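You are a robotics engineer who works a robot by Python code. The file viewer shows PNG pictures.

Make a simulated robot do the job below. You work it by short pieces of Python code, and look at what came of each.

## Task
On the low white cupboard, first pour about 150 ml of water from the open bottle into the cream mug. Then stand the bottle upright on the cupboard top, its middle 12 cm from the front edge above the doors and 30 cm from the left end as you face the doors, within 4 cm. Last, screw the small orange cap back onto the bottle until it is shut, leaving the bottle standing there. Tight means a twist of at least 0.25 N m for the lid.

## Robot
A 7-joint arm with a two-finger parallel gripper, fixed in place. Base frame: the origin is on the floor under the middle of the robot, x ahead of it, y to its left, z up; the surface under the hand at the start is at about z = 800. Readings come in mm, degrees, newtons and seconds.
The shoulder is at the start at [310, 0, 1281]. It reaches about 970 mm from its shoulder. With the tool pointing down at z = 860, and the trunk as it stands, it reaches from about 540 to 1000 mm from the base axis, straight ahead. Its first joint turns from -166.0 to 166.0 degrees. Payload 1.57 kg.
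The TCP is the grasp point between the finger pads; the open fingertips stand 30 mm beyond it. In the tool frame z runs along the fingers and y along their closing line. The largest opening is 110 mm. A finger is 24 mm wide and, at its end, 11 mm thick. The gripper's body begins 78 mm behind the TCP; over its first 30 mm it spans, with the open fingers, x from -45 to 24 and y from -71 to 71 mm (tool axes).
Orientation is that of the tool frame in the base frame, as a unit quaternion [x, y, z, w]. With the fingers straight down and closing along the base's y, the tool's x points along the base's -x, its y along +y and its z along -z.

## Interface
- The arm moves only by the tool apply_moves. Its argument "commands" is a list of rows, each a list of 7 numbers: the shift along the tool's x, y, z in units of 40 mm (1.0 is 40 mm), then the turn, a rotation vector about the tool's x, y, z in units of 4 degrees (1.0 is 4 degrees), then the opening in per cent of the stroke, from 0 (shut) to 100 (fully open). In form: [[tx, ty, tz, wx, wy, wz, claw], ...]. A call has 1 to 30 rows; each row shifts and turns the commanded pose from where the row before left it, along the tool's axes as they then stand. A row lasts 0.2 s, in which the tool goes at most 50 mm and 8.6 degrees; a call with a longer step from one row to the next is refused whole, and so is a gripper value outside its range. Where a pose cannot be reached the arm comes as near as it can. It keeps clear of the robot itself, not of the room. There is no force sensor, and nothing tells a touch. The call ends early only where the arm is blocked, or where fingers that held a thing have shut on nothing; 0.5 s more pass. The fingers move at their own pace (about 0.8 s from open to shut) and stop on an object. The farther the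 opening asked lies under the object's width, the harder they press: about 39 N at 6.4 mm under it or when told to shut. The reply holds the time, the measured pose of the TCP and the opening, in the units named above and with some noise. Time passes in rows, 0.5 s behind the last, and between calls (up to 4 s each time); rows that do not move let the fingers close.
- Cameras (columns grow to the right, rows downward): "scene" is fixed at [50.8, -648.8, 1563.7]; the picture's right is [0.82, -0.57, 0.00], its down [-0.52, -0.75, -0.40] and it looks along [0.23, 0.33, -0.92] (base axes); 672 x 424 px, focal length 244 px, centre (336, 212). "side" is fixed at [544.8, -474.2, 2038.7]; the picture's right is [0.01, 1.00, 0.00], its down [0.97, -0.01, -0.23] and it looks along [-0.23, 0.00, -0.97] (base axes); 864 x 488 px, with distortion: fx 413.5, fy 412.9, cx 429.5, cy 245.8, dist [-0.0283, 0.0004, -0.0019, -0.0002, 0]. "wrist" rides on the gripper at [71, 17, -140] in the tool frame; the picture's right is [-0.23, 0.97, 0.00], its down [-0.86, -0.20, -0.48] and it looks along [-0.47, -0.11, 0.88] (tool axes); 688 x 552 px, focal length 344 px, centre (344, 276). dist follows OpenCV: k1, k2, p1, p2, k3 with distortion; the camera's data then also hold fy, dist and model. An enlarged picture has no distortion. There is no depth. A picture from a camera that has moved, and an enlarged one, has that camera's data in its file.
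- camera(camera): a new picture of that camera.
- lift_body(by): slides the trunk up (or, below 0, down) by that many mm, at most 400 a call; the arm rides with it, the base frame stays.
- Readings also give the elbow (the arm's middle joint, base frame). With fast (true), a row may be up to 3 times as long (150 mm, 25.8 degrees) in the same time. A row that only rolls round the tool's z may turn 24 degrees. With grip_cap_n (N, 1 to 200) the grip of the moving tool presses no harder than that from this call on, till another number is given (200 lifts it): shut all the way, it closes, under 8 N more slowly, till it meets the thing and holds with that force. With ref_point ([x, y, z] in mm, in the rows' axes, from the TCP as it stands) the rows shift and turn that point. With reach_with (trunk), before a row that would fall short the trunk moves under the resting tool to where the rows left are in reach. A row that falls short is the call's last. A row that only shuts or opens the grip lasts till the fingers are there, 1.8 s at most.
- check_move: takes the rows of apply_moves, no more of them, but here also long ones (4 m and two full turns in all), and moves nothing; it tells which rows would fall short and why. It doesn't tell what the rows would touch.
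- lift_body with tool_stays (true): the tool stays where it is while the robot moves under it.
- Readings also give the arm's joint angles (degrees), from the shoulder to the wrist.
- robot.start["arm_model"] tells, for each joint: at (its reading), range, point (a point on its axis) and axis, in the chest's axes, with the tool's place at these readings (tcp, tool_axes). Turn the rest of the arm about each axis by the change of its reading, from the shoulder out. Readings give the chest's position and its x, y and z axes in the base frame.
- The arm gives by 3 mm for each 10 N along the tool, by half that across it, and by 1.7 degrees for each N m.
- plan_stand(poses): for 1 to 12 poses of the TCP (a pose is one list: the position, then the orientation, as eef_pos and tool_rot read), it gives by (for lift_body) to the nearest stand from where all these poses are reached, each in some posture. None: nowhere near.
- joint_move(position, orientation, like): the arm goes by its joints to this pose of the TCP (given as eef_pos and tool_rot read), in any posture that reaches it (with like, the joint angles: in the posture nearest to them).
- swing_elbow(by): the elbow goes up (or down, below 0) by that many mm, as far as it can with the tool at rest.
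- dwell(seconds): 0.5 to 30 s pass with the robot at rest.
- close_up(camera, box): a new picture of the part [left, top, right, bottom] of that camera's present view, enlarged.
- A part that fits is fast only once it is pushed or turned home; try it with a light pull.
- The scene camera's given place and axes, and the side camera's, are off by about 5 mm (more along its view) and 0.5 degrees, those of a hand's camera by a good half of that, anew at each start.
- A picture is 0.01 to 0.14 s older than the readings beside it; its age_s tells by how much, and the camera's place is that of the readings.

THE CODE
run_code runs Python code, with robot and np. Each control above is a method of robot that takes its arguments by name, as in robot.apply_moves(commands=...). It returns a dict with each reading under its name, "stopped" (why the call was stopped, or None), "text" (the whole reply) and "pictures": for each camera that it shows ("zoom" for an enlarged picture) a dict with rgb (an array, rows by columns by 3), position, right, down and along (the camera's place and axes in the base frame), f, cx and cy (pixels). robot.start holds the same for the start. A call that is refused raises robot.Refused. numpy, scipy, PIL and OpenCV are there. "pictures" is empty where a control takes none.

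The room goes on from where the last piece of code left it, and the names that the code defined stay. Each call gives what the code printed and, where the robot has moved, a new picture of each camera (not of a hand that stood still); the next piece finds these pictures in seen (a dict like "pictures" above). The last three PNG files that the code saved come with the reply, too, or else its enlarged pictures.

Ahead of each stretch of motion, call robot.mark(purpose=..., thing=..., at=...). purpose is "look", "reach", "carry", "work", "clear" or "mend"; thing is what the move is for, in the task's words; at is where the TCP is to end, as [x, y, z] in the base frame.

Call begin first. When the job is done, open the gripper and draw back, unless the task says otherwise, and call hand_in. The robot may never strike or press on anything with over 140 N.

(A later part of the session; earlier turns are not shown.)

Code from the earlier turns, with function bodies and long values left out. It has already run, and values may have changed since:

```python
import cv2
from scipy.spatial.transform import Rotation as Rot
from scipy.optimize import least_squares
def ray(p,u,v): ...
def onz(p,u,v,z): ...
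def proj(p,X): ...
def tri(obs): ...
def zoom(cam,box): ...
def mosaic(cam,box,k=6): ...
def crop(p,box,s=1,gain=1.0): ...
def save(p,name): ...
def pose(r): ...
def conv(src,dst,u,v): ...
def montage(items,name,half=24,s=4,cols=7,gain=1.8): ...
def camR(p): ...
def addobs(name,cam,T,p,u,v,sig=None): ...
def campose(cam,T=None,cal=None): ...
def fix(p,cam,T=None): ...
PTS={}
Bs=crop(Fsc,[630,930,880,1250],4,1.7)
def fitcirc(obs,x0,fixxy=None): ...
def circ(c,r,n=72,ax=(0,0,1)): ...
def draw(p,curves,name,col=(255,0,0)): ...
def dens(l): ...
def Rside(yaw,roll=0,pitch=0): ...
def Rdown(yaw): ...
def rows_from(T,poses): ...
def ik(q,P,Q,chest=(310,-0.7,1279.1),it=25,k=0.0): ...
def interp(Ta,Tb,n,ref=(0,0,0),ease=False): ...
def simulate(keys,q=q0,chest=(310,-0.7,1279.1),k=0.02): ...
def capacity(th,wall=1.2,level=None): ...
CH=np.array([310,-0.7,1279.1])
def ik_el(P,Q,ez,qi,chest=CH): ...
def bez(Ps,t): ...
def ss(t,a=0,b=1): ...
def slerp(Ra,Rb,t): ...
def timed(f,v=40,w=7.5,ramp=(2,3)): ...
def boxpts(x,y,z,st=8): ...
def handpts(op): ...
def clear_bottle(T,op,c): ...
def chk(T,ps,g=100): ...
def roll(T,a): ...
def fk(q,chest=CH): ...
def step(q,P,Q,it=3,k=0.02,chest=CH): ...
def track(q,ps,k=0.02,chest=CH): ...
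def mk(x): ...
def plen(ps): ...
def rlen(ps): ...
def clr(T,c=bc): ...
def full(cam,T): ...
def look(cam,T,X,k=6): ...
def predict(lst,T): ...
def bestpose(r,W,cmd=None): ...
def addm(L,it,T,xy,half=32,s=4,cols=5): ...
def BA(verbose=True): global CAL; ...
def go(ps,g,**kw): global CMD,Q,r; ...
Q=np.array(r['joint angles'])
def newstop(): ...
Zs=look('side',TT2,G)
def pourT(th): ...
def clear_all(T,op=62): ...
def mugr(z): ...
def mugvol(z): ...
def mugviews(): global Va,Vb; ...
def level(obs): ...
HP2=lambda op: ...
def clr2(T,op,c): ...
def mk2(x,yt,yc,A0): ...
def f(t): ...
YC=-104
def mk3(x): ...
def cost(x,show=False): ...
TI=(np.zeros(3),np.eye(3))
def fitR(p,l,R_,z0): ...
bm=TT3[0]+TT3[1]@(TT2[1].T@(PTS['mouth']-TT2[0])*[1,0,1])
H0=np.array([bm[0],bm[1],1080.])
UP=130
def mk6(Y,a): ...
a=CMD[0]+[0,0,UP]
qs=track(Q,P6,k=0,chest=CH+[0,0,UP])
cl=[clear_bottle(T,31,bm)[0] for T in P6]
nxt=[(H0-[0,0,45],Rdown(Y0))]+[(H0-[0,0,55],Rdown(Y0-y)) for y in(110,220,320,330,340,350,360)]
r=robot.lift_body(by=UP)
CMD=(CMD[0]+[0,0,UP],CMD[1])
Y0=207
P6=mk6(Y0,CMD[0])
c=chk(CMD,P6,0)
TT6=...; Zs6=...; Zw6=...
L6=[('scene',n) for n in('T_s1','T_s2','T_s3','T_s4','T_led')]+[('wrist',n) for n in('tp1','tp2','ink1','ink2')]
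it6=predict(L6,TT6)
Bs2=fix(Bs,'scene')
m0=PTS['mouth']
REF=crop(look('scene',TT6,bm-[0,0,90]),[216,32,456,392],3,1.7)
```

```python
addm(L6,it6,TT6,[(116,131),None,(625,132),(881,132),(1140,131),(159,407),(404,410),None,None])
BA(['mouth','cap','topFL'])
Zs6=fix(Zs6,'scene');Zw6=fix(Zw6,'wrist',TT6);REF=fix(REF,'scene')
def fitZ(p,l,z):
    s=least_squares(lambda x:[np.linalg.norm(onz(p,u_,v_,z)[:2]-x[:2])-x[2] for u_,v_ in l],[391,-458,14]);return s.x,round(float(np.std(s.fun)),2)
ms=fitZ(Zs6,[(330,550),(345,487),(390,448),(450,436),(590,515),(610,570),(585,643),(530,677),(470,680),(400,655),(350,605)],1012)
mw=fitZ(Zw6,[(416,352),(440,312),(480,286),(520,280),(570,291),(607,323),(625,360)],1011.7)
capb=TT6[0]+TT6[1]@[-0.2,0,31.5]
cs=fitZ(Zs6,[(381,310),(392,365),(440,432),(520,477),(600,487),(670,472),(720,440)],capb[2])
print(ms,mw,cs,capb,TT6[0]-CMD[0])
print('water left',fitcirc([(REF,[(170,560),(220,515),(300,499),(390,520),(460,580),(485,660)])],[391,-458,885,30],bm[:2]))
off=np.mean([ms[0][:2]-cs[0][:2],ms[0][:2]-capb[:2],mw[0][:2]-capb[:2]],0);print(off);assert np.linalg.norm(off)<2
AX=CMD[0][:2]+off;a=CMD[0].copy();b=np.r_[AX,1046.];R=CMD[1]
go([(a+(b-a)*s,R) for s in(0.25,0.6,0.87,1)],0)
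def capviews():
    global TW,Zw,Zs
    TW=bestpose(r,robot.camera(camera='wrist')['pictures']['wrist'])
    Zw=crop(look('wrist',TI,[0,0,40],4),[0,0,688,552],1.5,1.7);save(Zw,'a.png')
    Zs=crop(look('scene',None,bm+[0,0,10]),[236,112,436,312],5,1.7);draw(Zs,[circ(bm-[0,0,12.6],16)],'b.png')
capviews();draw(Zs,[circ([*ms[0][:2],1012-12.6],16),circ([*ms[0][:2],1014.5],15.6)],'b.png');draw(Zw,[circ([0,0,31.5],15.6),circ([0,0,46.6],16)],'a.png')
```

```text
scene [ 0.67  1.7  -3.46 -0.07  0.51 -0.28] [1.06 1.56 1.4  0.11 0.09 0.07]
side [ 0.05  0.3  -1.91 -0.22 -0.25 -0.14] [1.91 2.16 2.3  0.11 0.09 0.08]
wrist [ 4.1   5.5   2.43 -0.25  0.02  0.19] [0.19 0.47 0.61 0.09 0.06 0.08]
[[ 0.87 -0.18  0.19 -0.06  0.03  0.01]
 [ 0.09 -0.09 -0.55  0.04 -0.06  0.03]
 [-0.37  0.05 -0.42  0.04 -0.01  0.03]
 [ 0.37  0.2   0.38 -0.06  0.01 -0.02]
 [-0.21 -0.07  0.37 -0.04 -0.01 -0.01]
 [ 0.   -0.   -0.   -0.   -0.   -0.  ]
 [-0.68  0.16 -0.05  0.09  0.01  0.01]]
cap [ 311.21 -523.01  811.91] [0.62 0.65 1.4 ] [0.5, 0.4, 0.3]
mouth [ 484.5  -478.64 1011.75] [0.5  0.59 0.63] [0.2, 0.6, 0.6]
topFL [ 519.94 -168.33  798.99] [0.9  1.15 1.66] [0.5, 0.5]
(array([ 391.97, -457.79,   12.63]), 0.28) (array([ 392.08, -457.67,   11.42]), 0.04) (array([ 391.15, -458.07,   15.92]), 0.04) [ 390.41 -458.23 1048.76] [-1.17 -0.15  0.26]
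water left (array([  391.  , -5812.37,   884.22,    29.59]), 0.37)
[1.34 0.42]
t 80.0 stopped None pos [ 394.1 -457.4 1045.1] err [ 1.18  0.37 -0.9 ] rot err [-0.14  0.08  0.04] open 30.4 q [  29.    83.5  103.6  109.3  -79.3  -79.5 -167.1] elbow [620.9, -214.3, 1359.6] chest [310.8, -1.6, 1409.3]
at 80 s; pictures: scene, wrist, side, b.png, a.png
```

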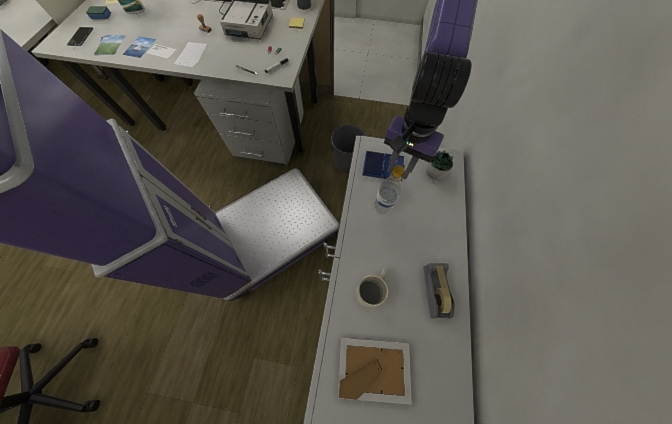

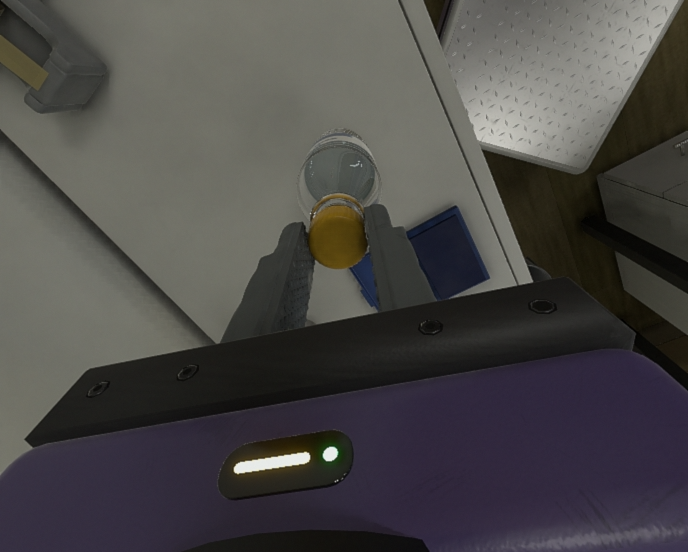

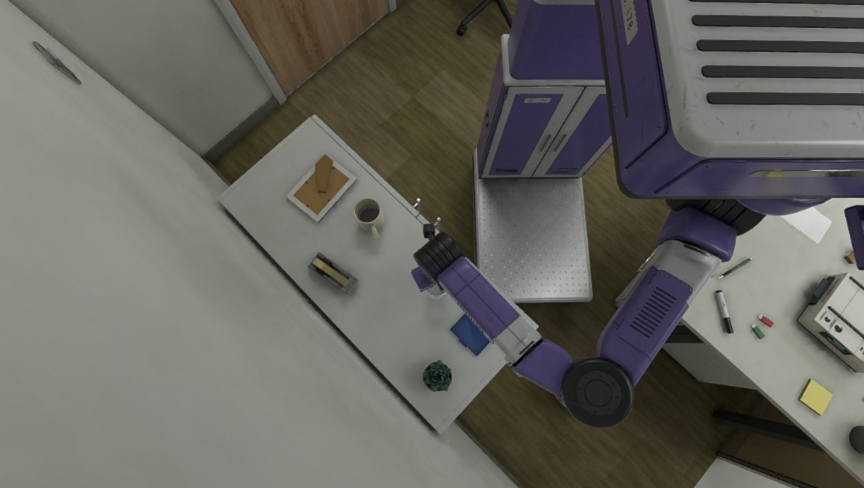

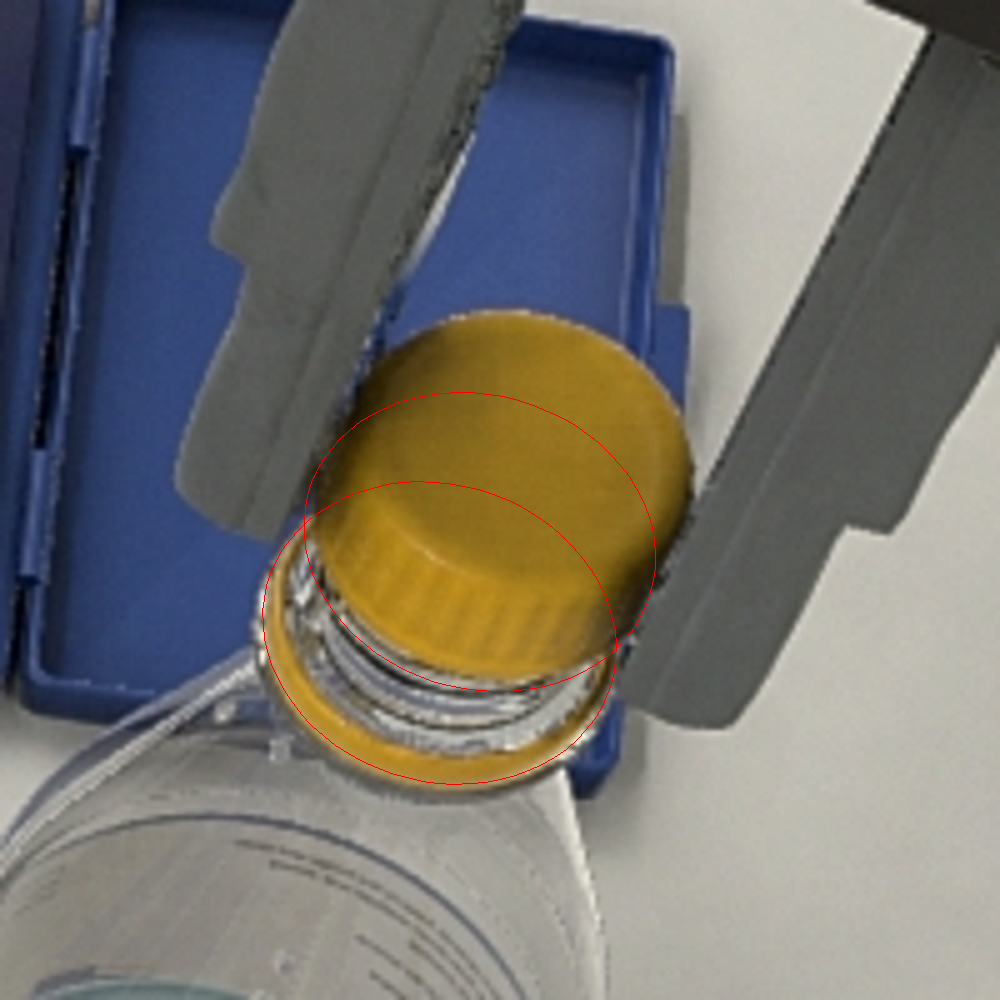

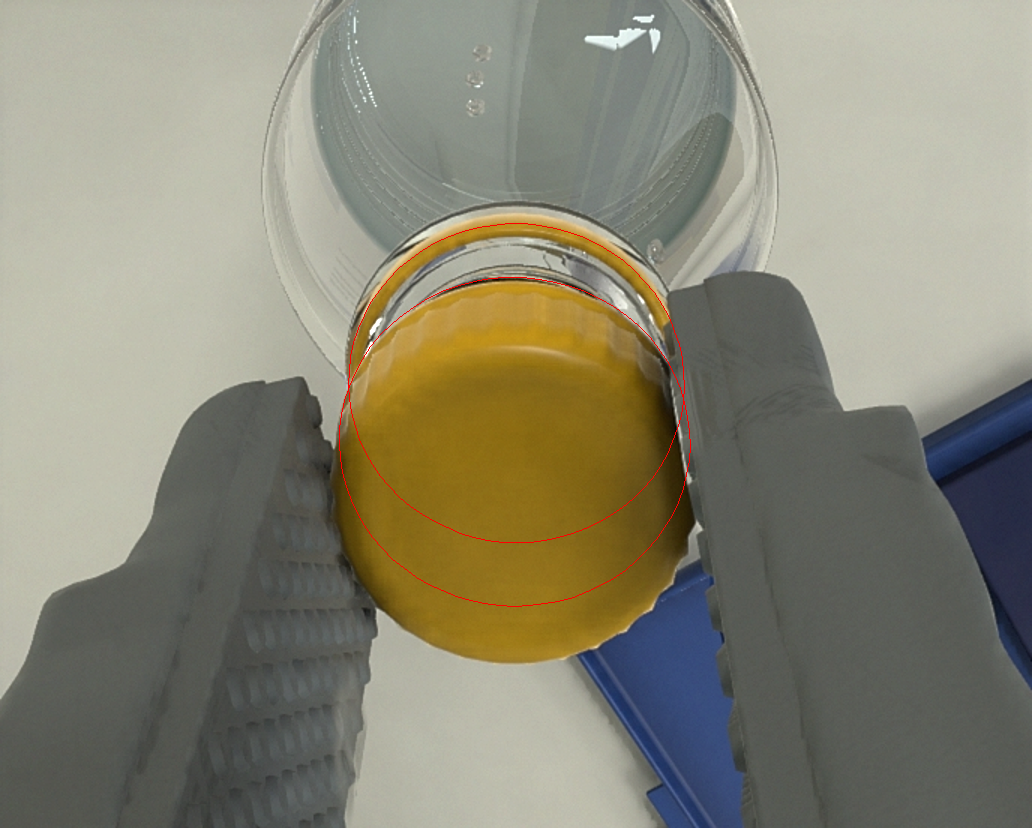

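```python
print(fitZ(Zs,[(314,520),(325,568),(370,628),(440,670),(510,681),(580,667)],1014.3))
AX=np.array([392.0,-457.95]);R=CMD[1]
go([(np.r_[AX,z],R) for z in(1044.8,1042.5,1040,1037.7,1036,1034.5)],0)
capviews();print(TW[0],fk(Q,np.array([310.4,-0.5,1409.5]))[0]);draw(Zs,[circ([*ms[0][:2],1012-12.6],16),circ([*ms[0][:2],1003],15.6)],'b.png')
```

```text
(array([ 393.56, -457.38,   15.6 ]), 0.05)
t 81.5 stopped None pos [ 391.1 -457.8 1037.3] err [-0.9   0.15  2.8 ] rot err [-0.14  0.08  0.04] open 30.4 q [  29.3   82.6  104.1  108.7  -78.4  -79.2 -167. ] elbow [619.5, -217.4, 1352.5] chest [310.7, -1.2, 1409.5]
[ 391.79 -457.77 1037.93] [ 390.96 -457.7  1038.28]
at 82 s; pictures: scene, wrist, side, a.png, b.png
```

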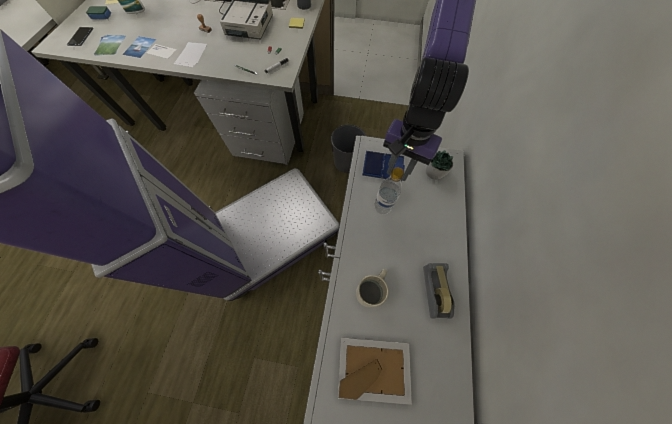

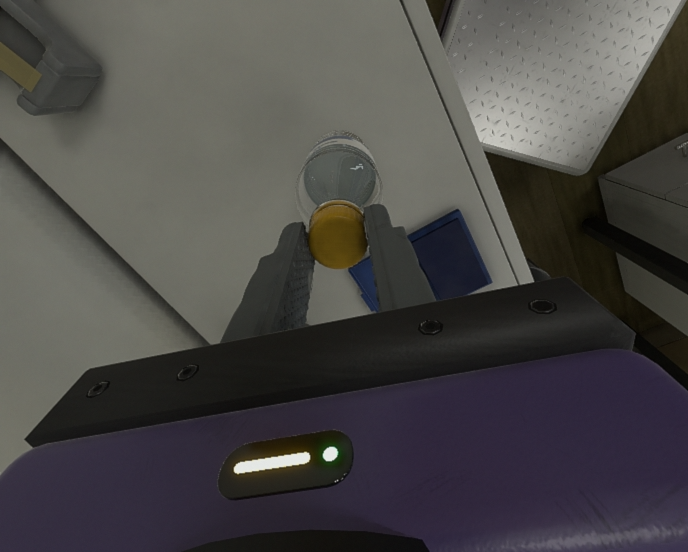

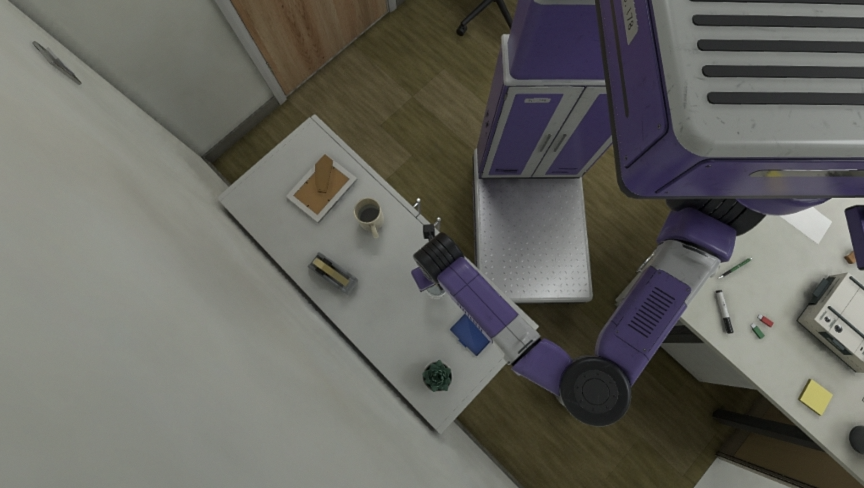

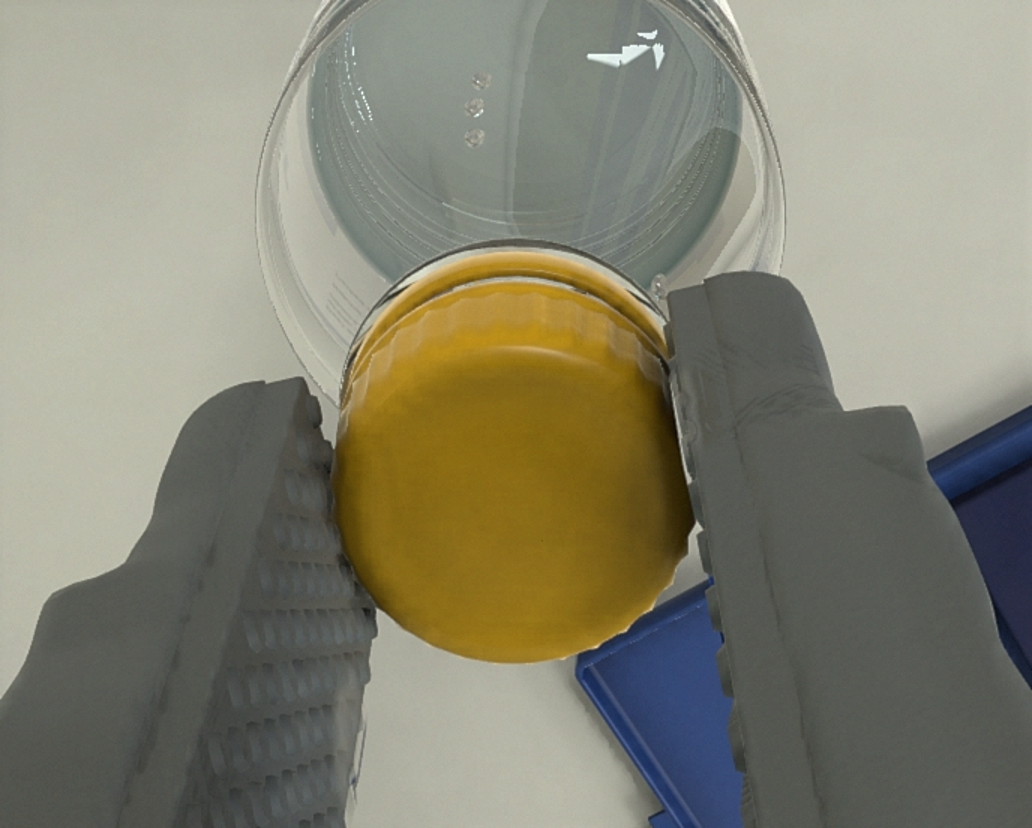

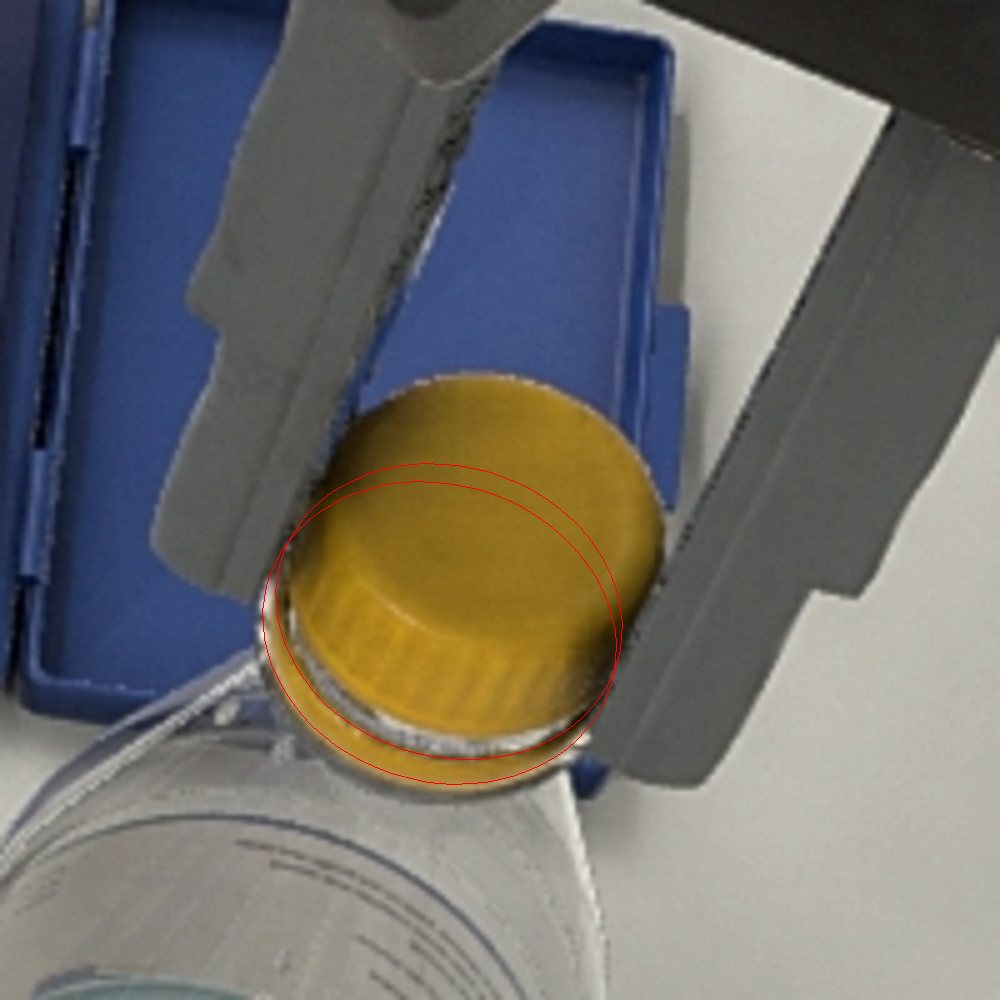

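```python
_rf=rows_from
def rows_from(T,poses): return [[round(v,6)+0.0 for v in row] for row in _rf(T,poses)]
YAW=Y0
def turn(total,z=None,g=0,sp=16,ramp=(5,8.5),tail=(10,5)):
    global YAW
    sg=np.sign(total);mid=abs(total)-sum(ramp)-sum(tail);n=int(np.ceil(mid/sp))
    st=list(ramp)+([mid/n]*n if n>0 else [])+list(tail);z0=CMD[0][2];z=z0 if z is None else z;ps=[]
    for i,s in enumerate(st):
        ps.append((np.r_[AX,z0+(z-z0)*min(1,(i+1)/len(ramp))],Rdown(YAW-sg*sum(st[:i+1]))))
    go(ps,g);YAW-=total
def label():
    p=look('scene',None,bm-[0,0,100]);az=np.radians(np.arange(130,290,0.25));zz=np.arange(916,860,-0.25)
    X=np.stack(np.broadcast_arrays(391.8+32.3*np.cos(az)[None],-458+32.3*np.sin(az)[None],zz[:,None]),-1)
    uv=proj(p,X.reshape(-1,3)).reshape(len(zz),len(az),2).astype(np.float32)-0.5
    return (cv2.remap(p['rgb'],uv[...,0],uv[...,1],cv2.INTER_CUBIC)*1.8).clip(0,255).astype(np.uint8)
LAB=[label()]
def state():
    capviews();print('turned',Y0-YAW,'z',TW[0][2],fk(Q,np.array([310.4,-0.5,1409.5]))[0],'rot err',np.degrees(Rot.from_matrix(CMD[1].T@TW[1]).as_rotvec()),np.degrees(Rot.from_matrix(CMD[1].T@fk(Q)[1]).as_rotvec()))
    draw(Zs,[circ([*ms[0][:2],1012-12.6],16),circ([*ms[0][:2],1006.8+11.7],15.3)],'b.png');LAB.append(label());save(np.vstack([LAB[0]]+LAB[1:][-3:]),'c.png')
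robot.mark(purpose='work',thing='screw the small orange cap onto the bottle',at=[float(AX[0]),float(AX[1]),1033.])
turn(180,1032.5);state()
```

```text
t 84.8 stopped None pos [ 390.2 -457.9 1035.6] err [-1.8   0.05  3.1 ] rot err [-0.05  0.22 -0.29] open 30.4 q [ 32.4  91.4 112.1 108.7 -83.8 -68.8  10.7] elbow [613.6, -234.9, 1405.6] chest [310.6, -0.5, 1410.4]
turned 180 z 1035.2504318213334 [ 390.65 -457.83 1035.8 ] rot err [-0.06  0.15 -0.22] [-0.17  0.19 -0.27]
at 85 s; pictures: scene, wrist, side, a.png, b.png, c.png
```

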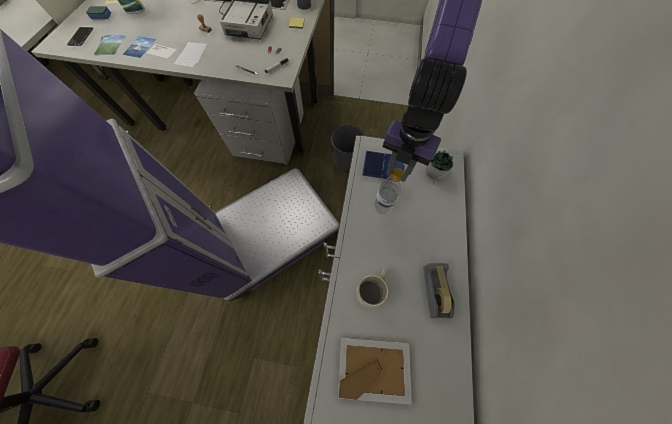

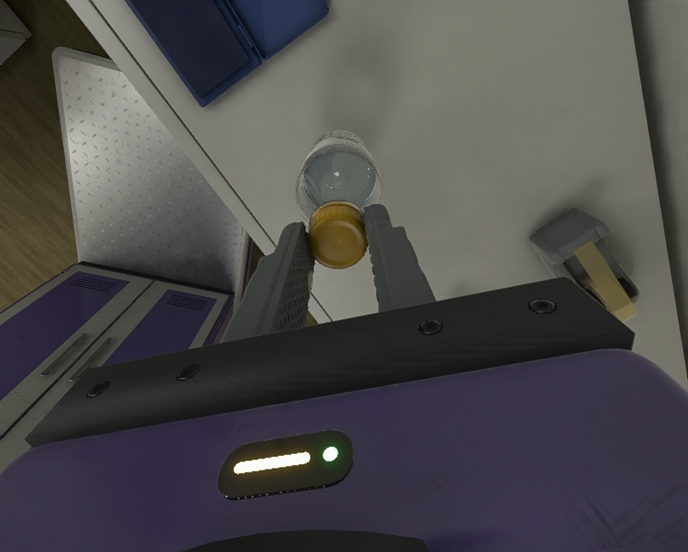

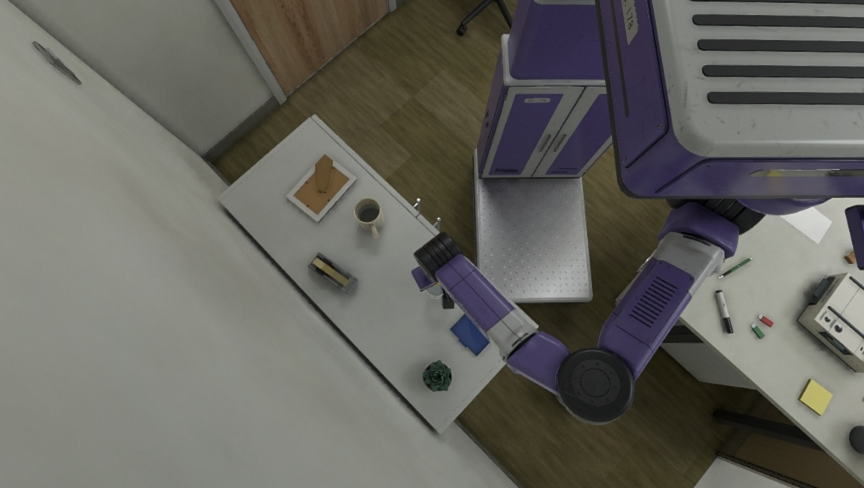

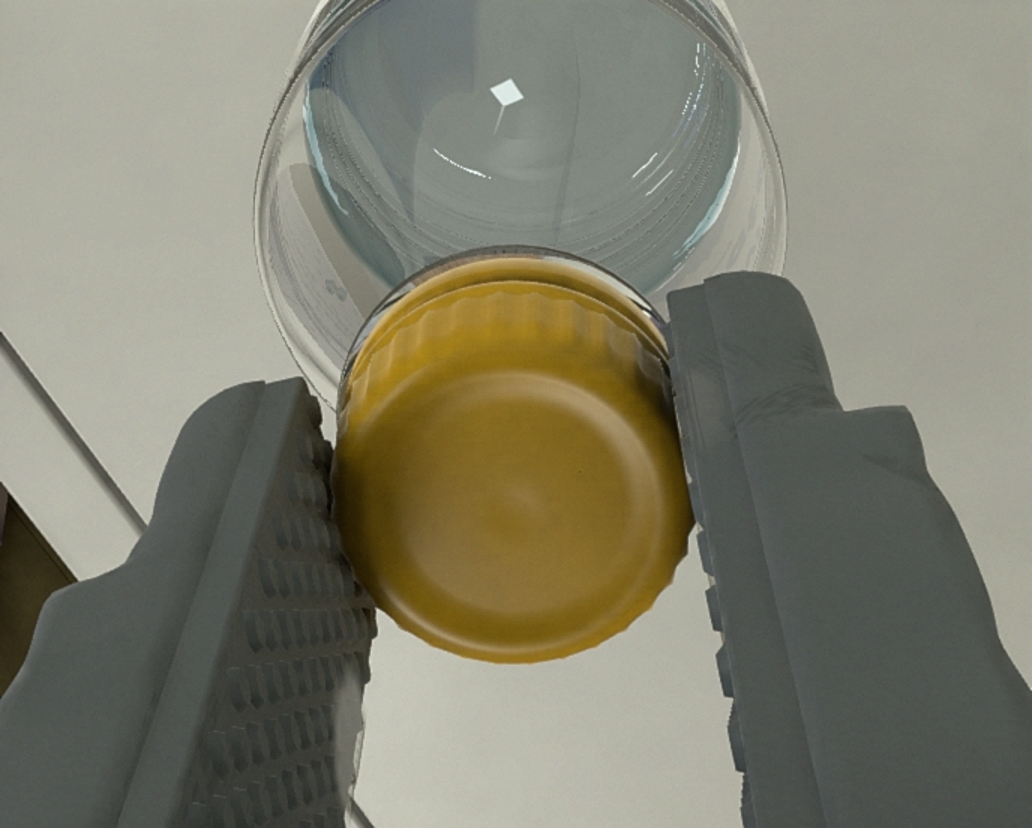

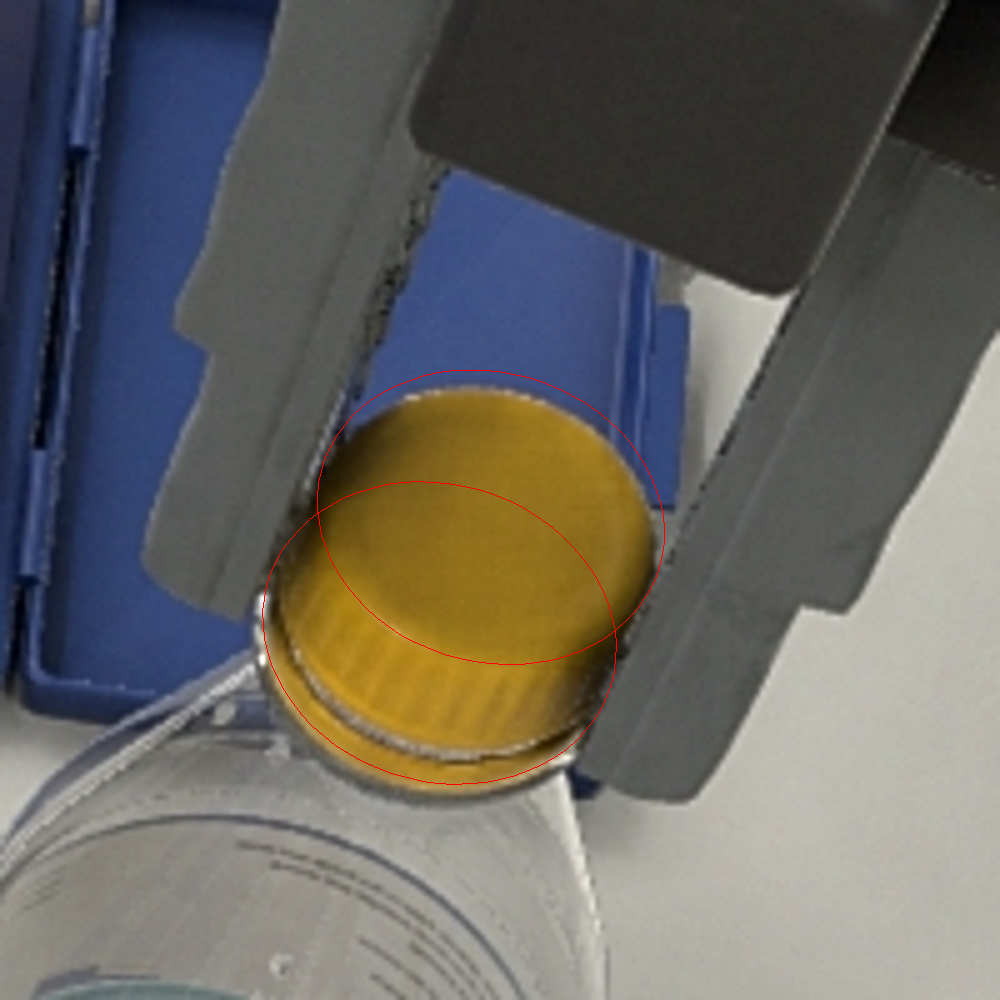

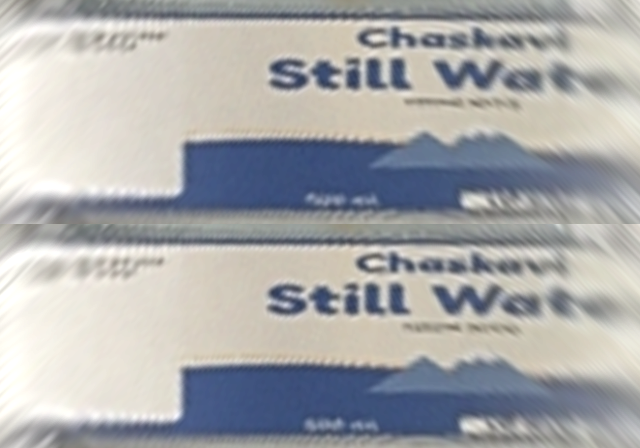

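```python
turn(95,1027,sp=14);state()
```

```text
t 87.3 stopped None pos [ 390.6 -459.4 1034.3] err [-1.4  -1.45  7.3 ] rot err [-0.1   0.06 -0.43] open 30.4 q [ 33.7  93.8 114.9 108.2 -85.6 -65.2 105.5] elbow [608.7, -238.2, 1423.1] chest [311.3, -0.4, 1412.1]
turned 275 z 1034.5372460636493 [ 391.01 -459.09 1032.36] rot err [ 0.01  0.02 -0.35] [ 0.06  0.09 -0.46]
at 87 s; pictures: scene, wrist, side, a.png, b.png, c.png
```

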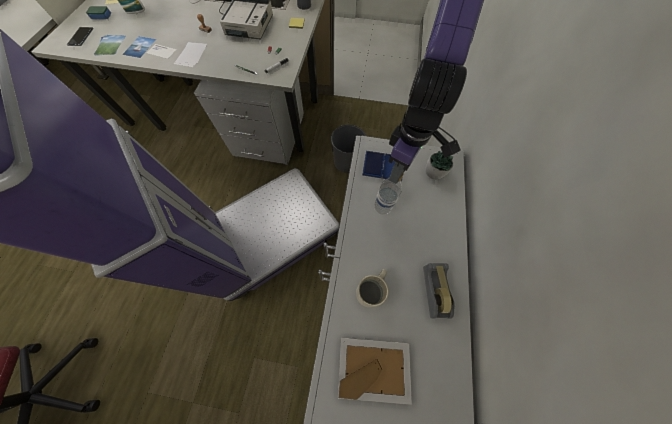

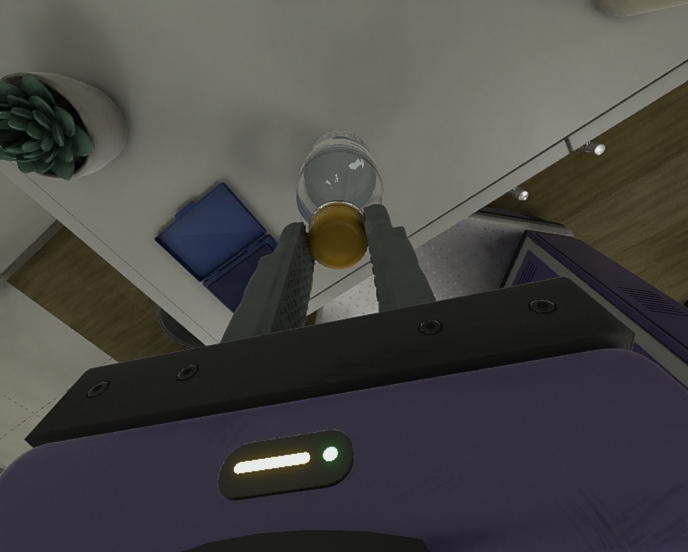

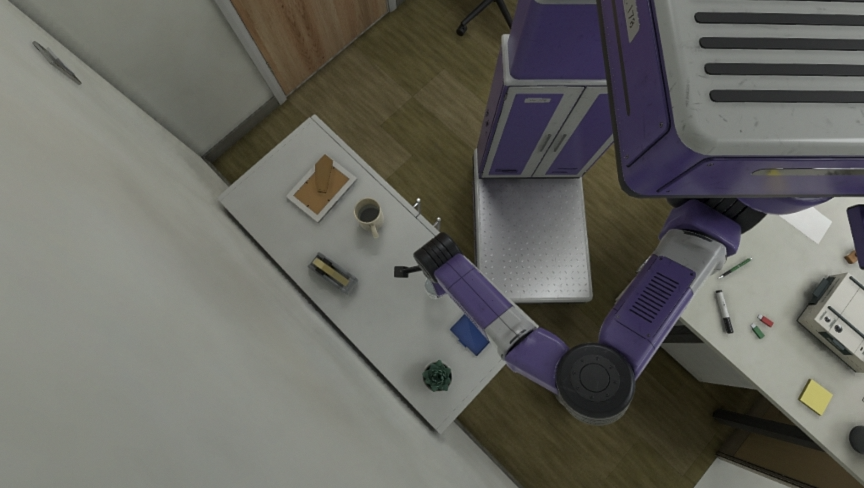

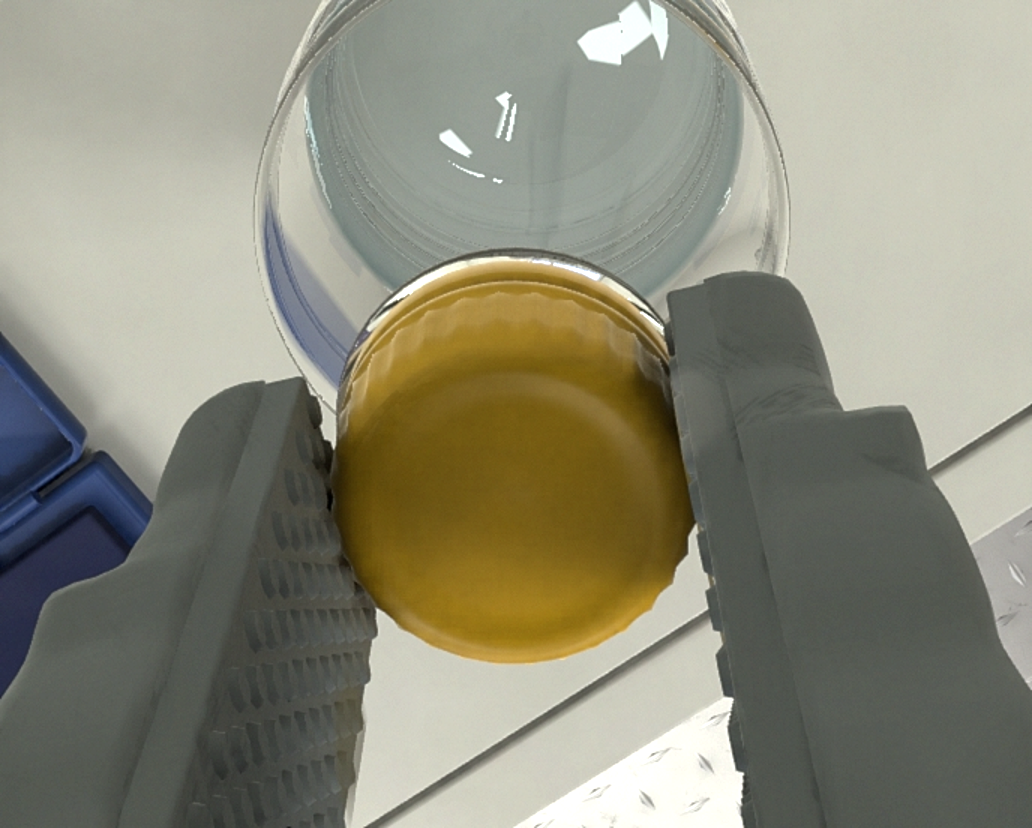

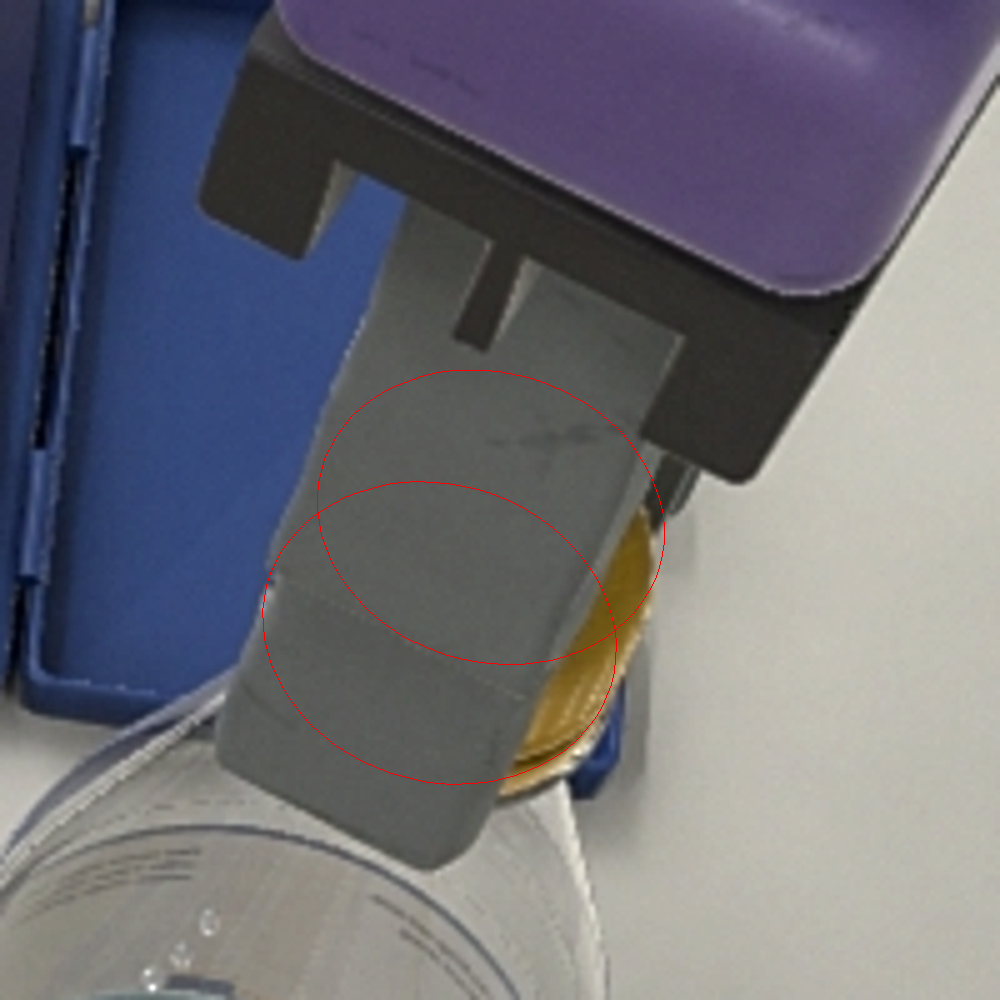

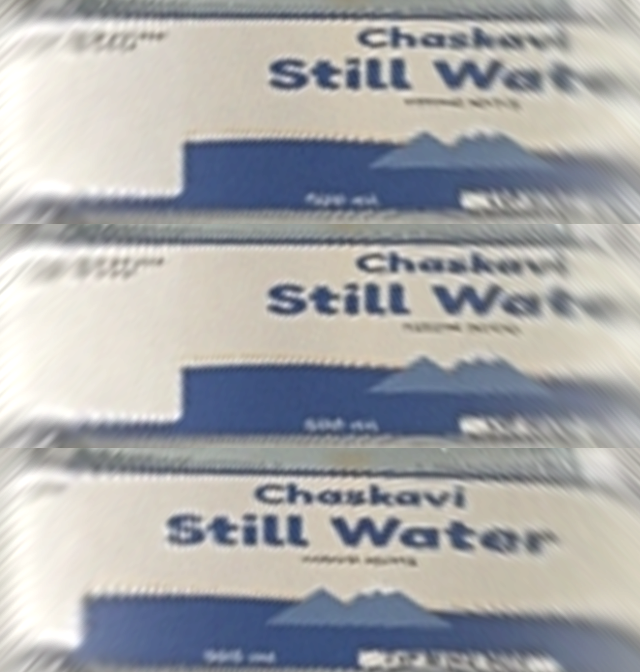

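```python
def twist(steps,zs):
    global YAW
    go([(np.r_[AX,z],Rdown(YAW-a)) for a,z in zip(np.cumsum(steps),zs)],0);YAW-=sum(steps)
def labshift(a,b):
    ga,gb=[cv2.cvtColor(x,cv2.COLOR_RGB2GRAY) for x in(a,b)];t=ga[20:200,260:420]
    m=cv2.matchTemplate(gb,t,cv2.TM_CCOEFF_NORMED);_,v,_,l=cv2.minMaxLoc(m);return (260-l[0])*0.25,round(v,2)
Zw_prev=Zw
twist([0.5,1.5,4,5,5,3,1],[1024.5,1022,1020,1020,1020,1020,1020]);state()
print([labshift(a,b) for a,b in zip(LAB,LAB[1:])],r['trunk travel left (down, up)'],r['chest axes'])
```

```text
t 88.8 stopped None pos [ 392.1 -457.4 1033.5] err [ 0.1   0.55 13.5 ] rot err [-0.17  0.32 -0.75] open 30.4 q [ 33.6  93.6 114.8 108.2 -85.3 -65.1 125.3] elbow [608.3, -239.7, 1419.1] chest [311.6, 0.9, 1411.3]
turned 295.0 z 1034.8494810738698 [ 390.69 -459.95 1031.83] rot err [-0.09  0.3  -0.67] [-0.06  0.31 -0.62]
[(0.5, 1.0), (25.5, 0.98), (9.75, 0.93)] [-586.0, 24.0] [[1.0, 0.0, -0.0001], [0.0, 1.0, -0.0003], [0.0001, 0.0003, 1.0]]
at 89 s; pictures: scene, wrist, side, a.png, b.png, c.png
```

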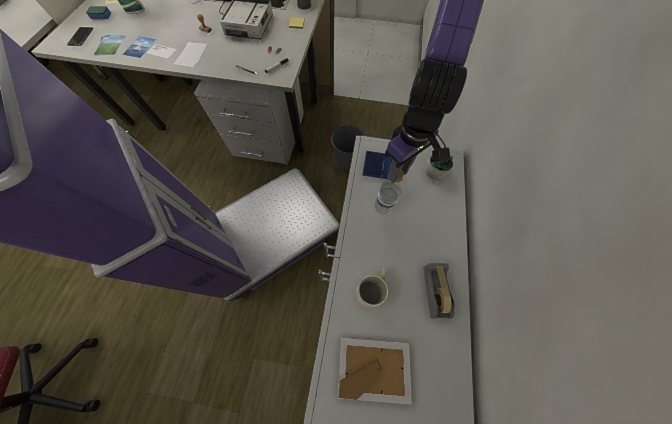

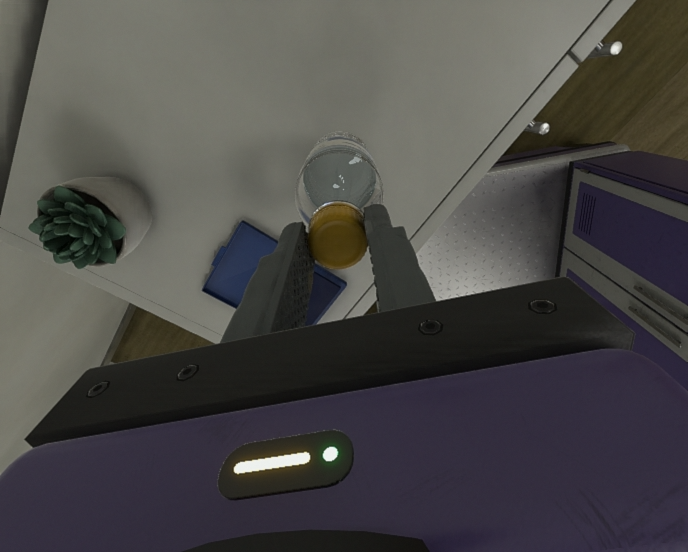

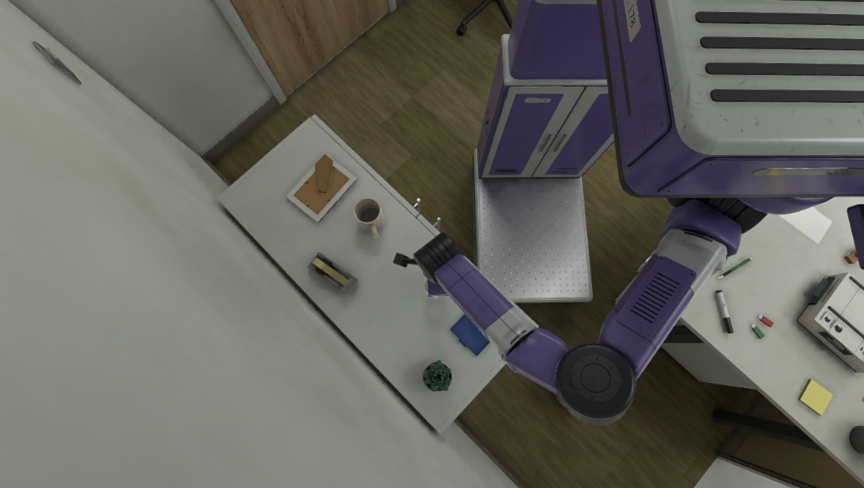

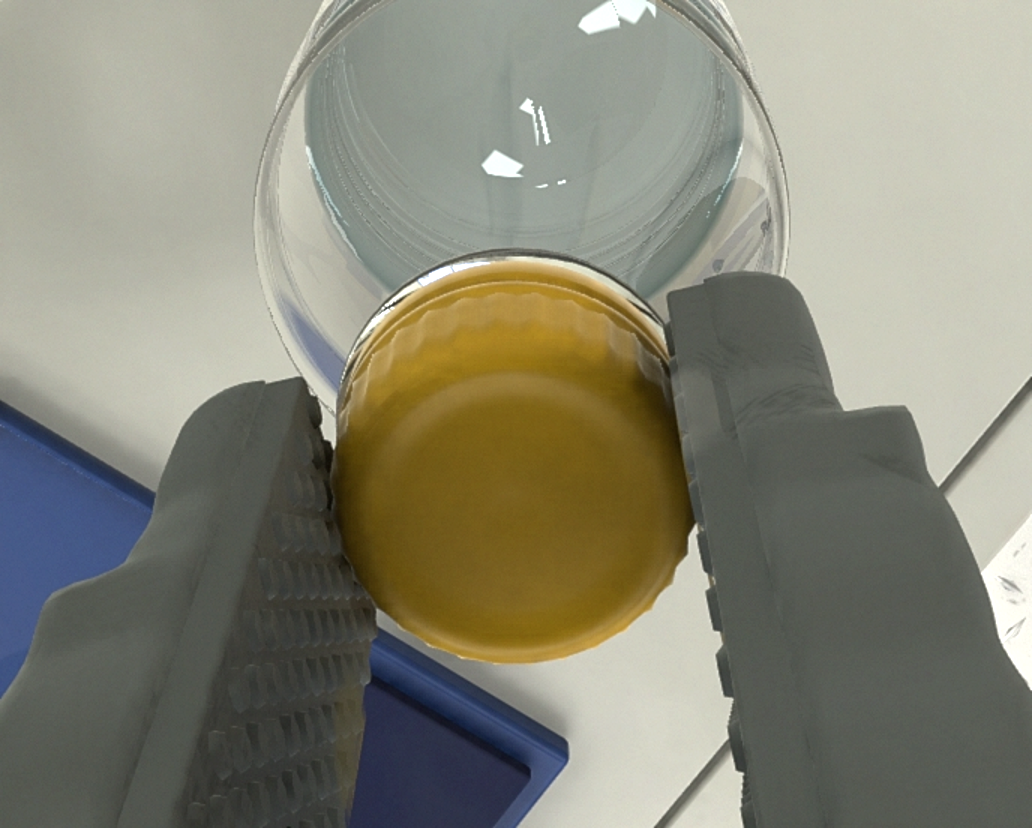

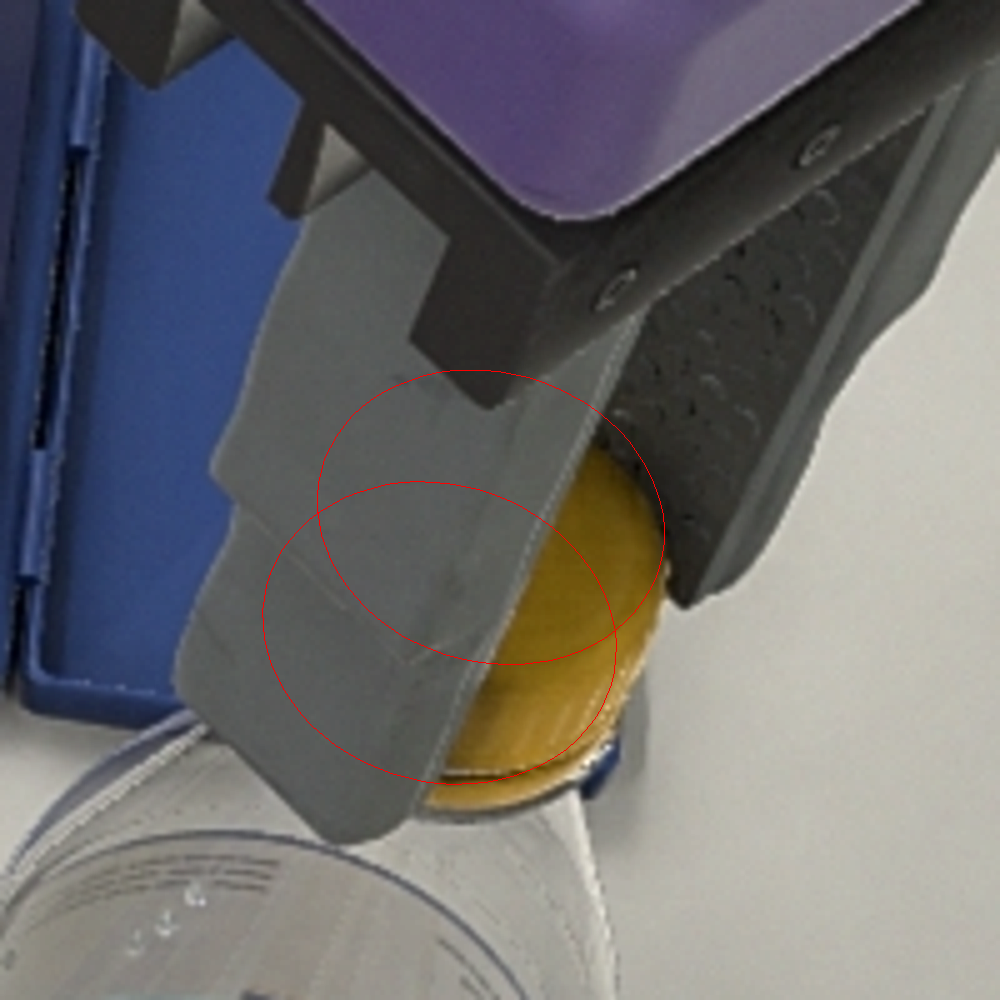

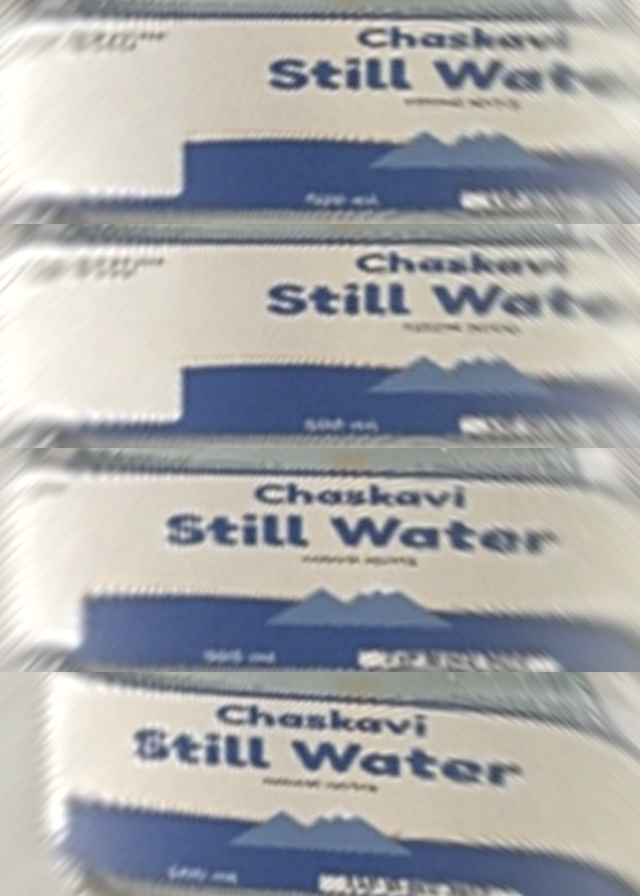

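```python
def labfit(b):
    ga,gb=[cv2.GaussianBlur(cv2.cvtColor(x,cv2.COLOR_RGB2GRAY).astype(np.float32),(0,0),3) for x in(LAB[0],b)]
    o=campose('scene')[0];J,I=np.meshgrid(np.arange(120,400,3),np.arange(30,205,3));az=np.radians(130+J*0.25)
    X=np.stack([391.8+32.3*np.cos(az),-458+32.3*np.sin(az),916-I*0.25],-1);D=X-o
    from scipy.ndimage import map_coordinates as mc
    def res(x):
        c=np.array([391.8+x[1],-458+x[2]]);oc=o[:2]-c;A_=(D[...,:2]**2).sum(-1);B_=D[...,:2]@oc;t=(-B_-np.sqrt(np.maximum(B_**2-A_*(oc@oc-32.3**2),0)))/A_
        Y=o+D*t[...,None];a=np.degrees(np.arctan2(Y[...,1]-c[1],Y[...,0]-c[0]))%360+x[0]
        return (mc(ga,[(916-Y[...,2])*4,(a-130)*4],order=1,mode='nearest',output=float)*x[3]-gb[I,J]).ravel()
    return min((least_squares(res,[a0,0.1,-0.1,1],diff_step=None) for a0 in(0.5,26,28,36,39,42)),key=lambda s:s.cost).x
print([labfit(b) for b in LAB[1:]])
Zb=crop(look('scene',None,bm-[0,0,90]),[216,32,456,392],3,1.7);draw(Zb,[circ([391.9,-458,804.5],30.8)],'a.png')
save(np.vstack([Zw_prev['rgb'][230:420,330:700],Zw['rgb'][230:420,330:700]]).repeat(2,0).repeat(2,1),'b.png')
```

```text
[array([ 0.33, -0.14, -0.07,  1.02]), array([26.14, -0.92, -0.79,  1.03]), array([38.13, -0.39, -1.94,  1.04])]
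at 89 s; pictures: a.png, b.png
```

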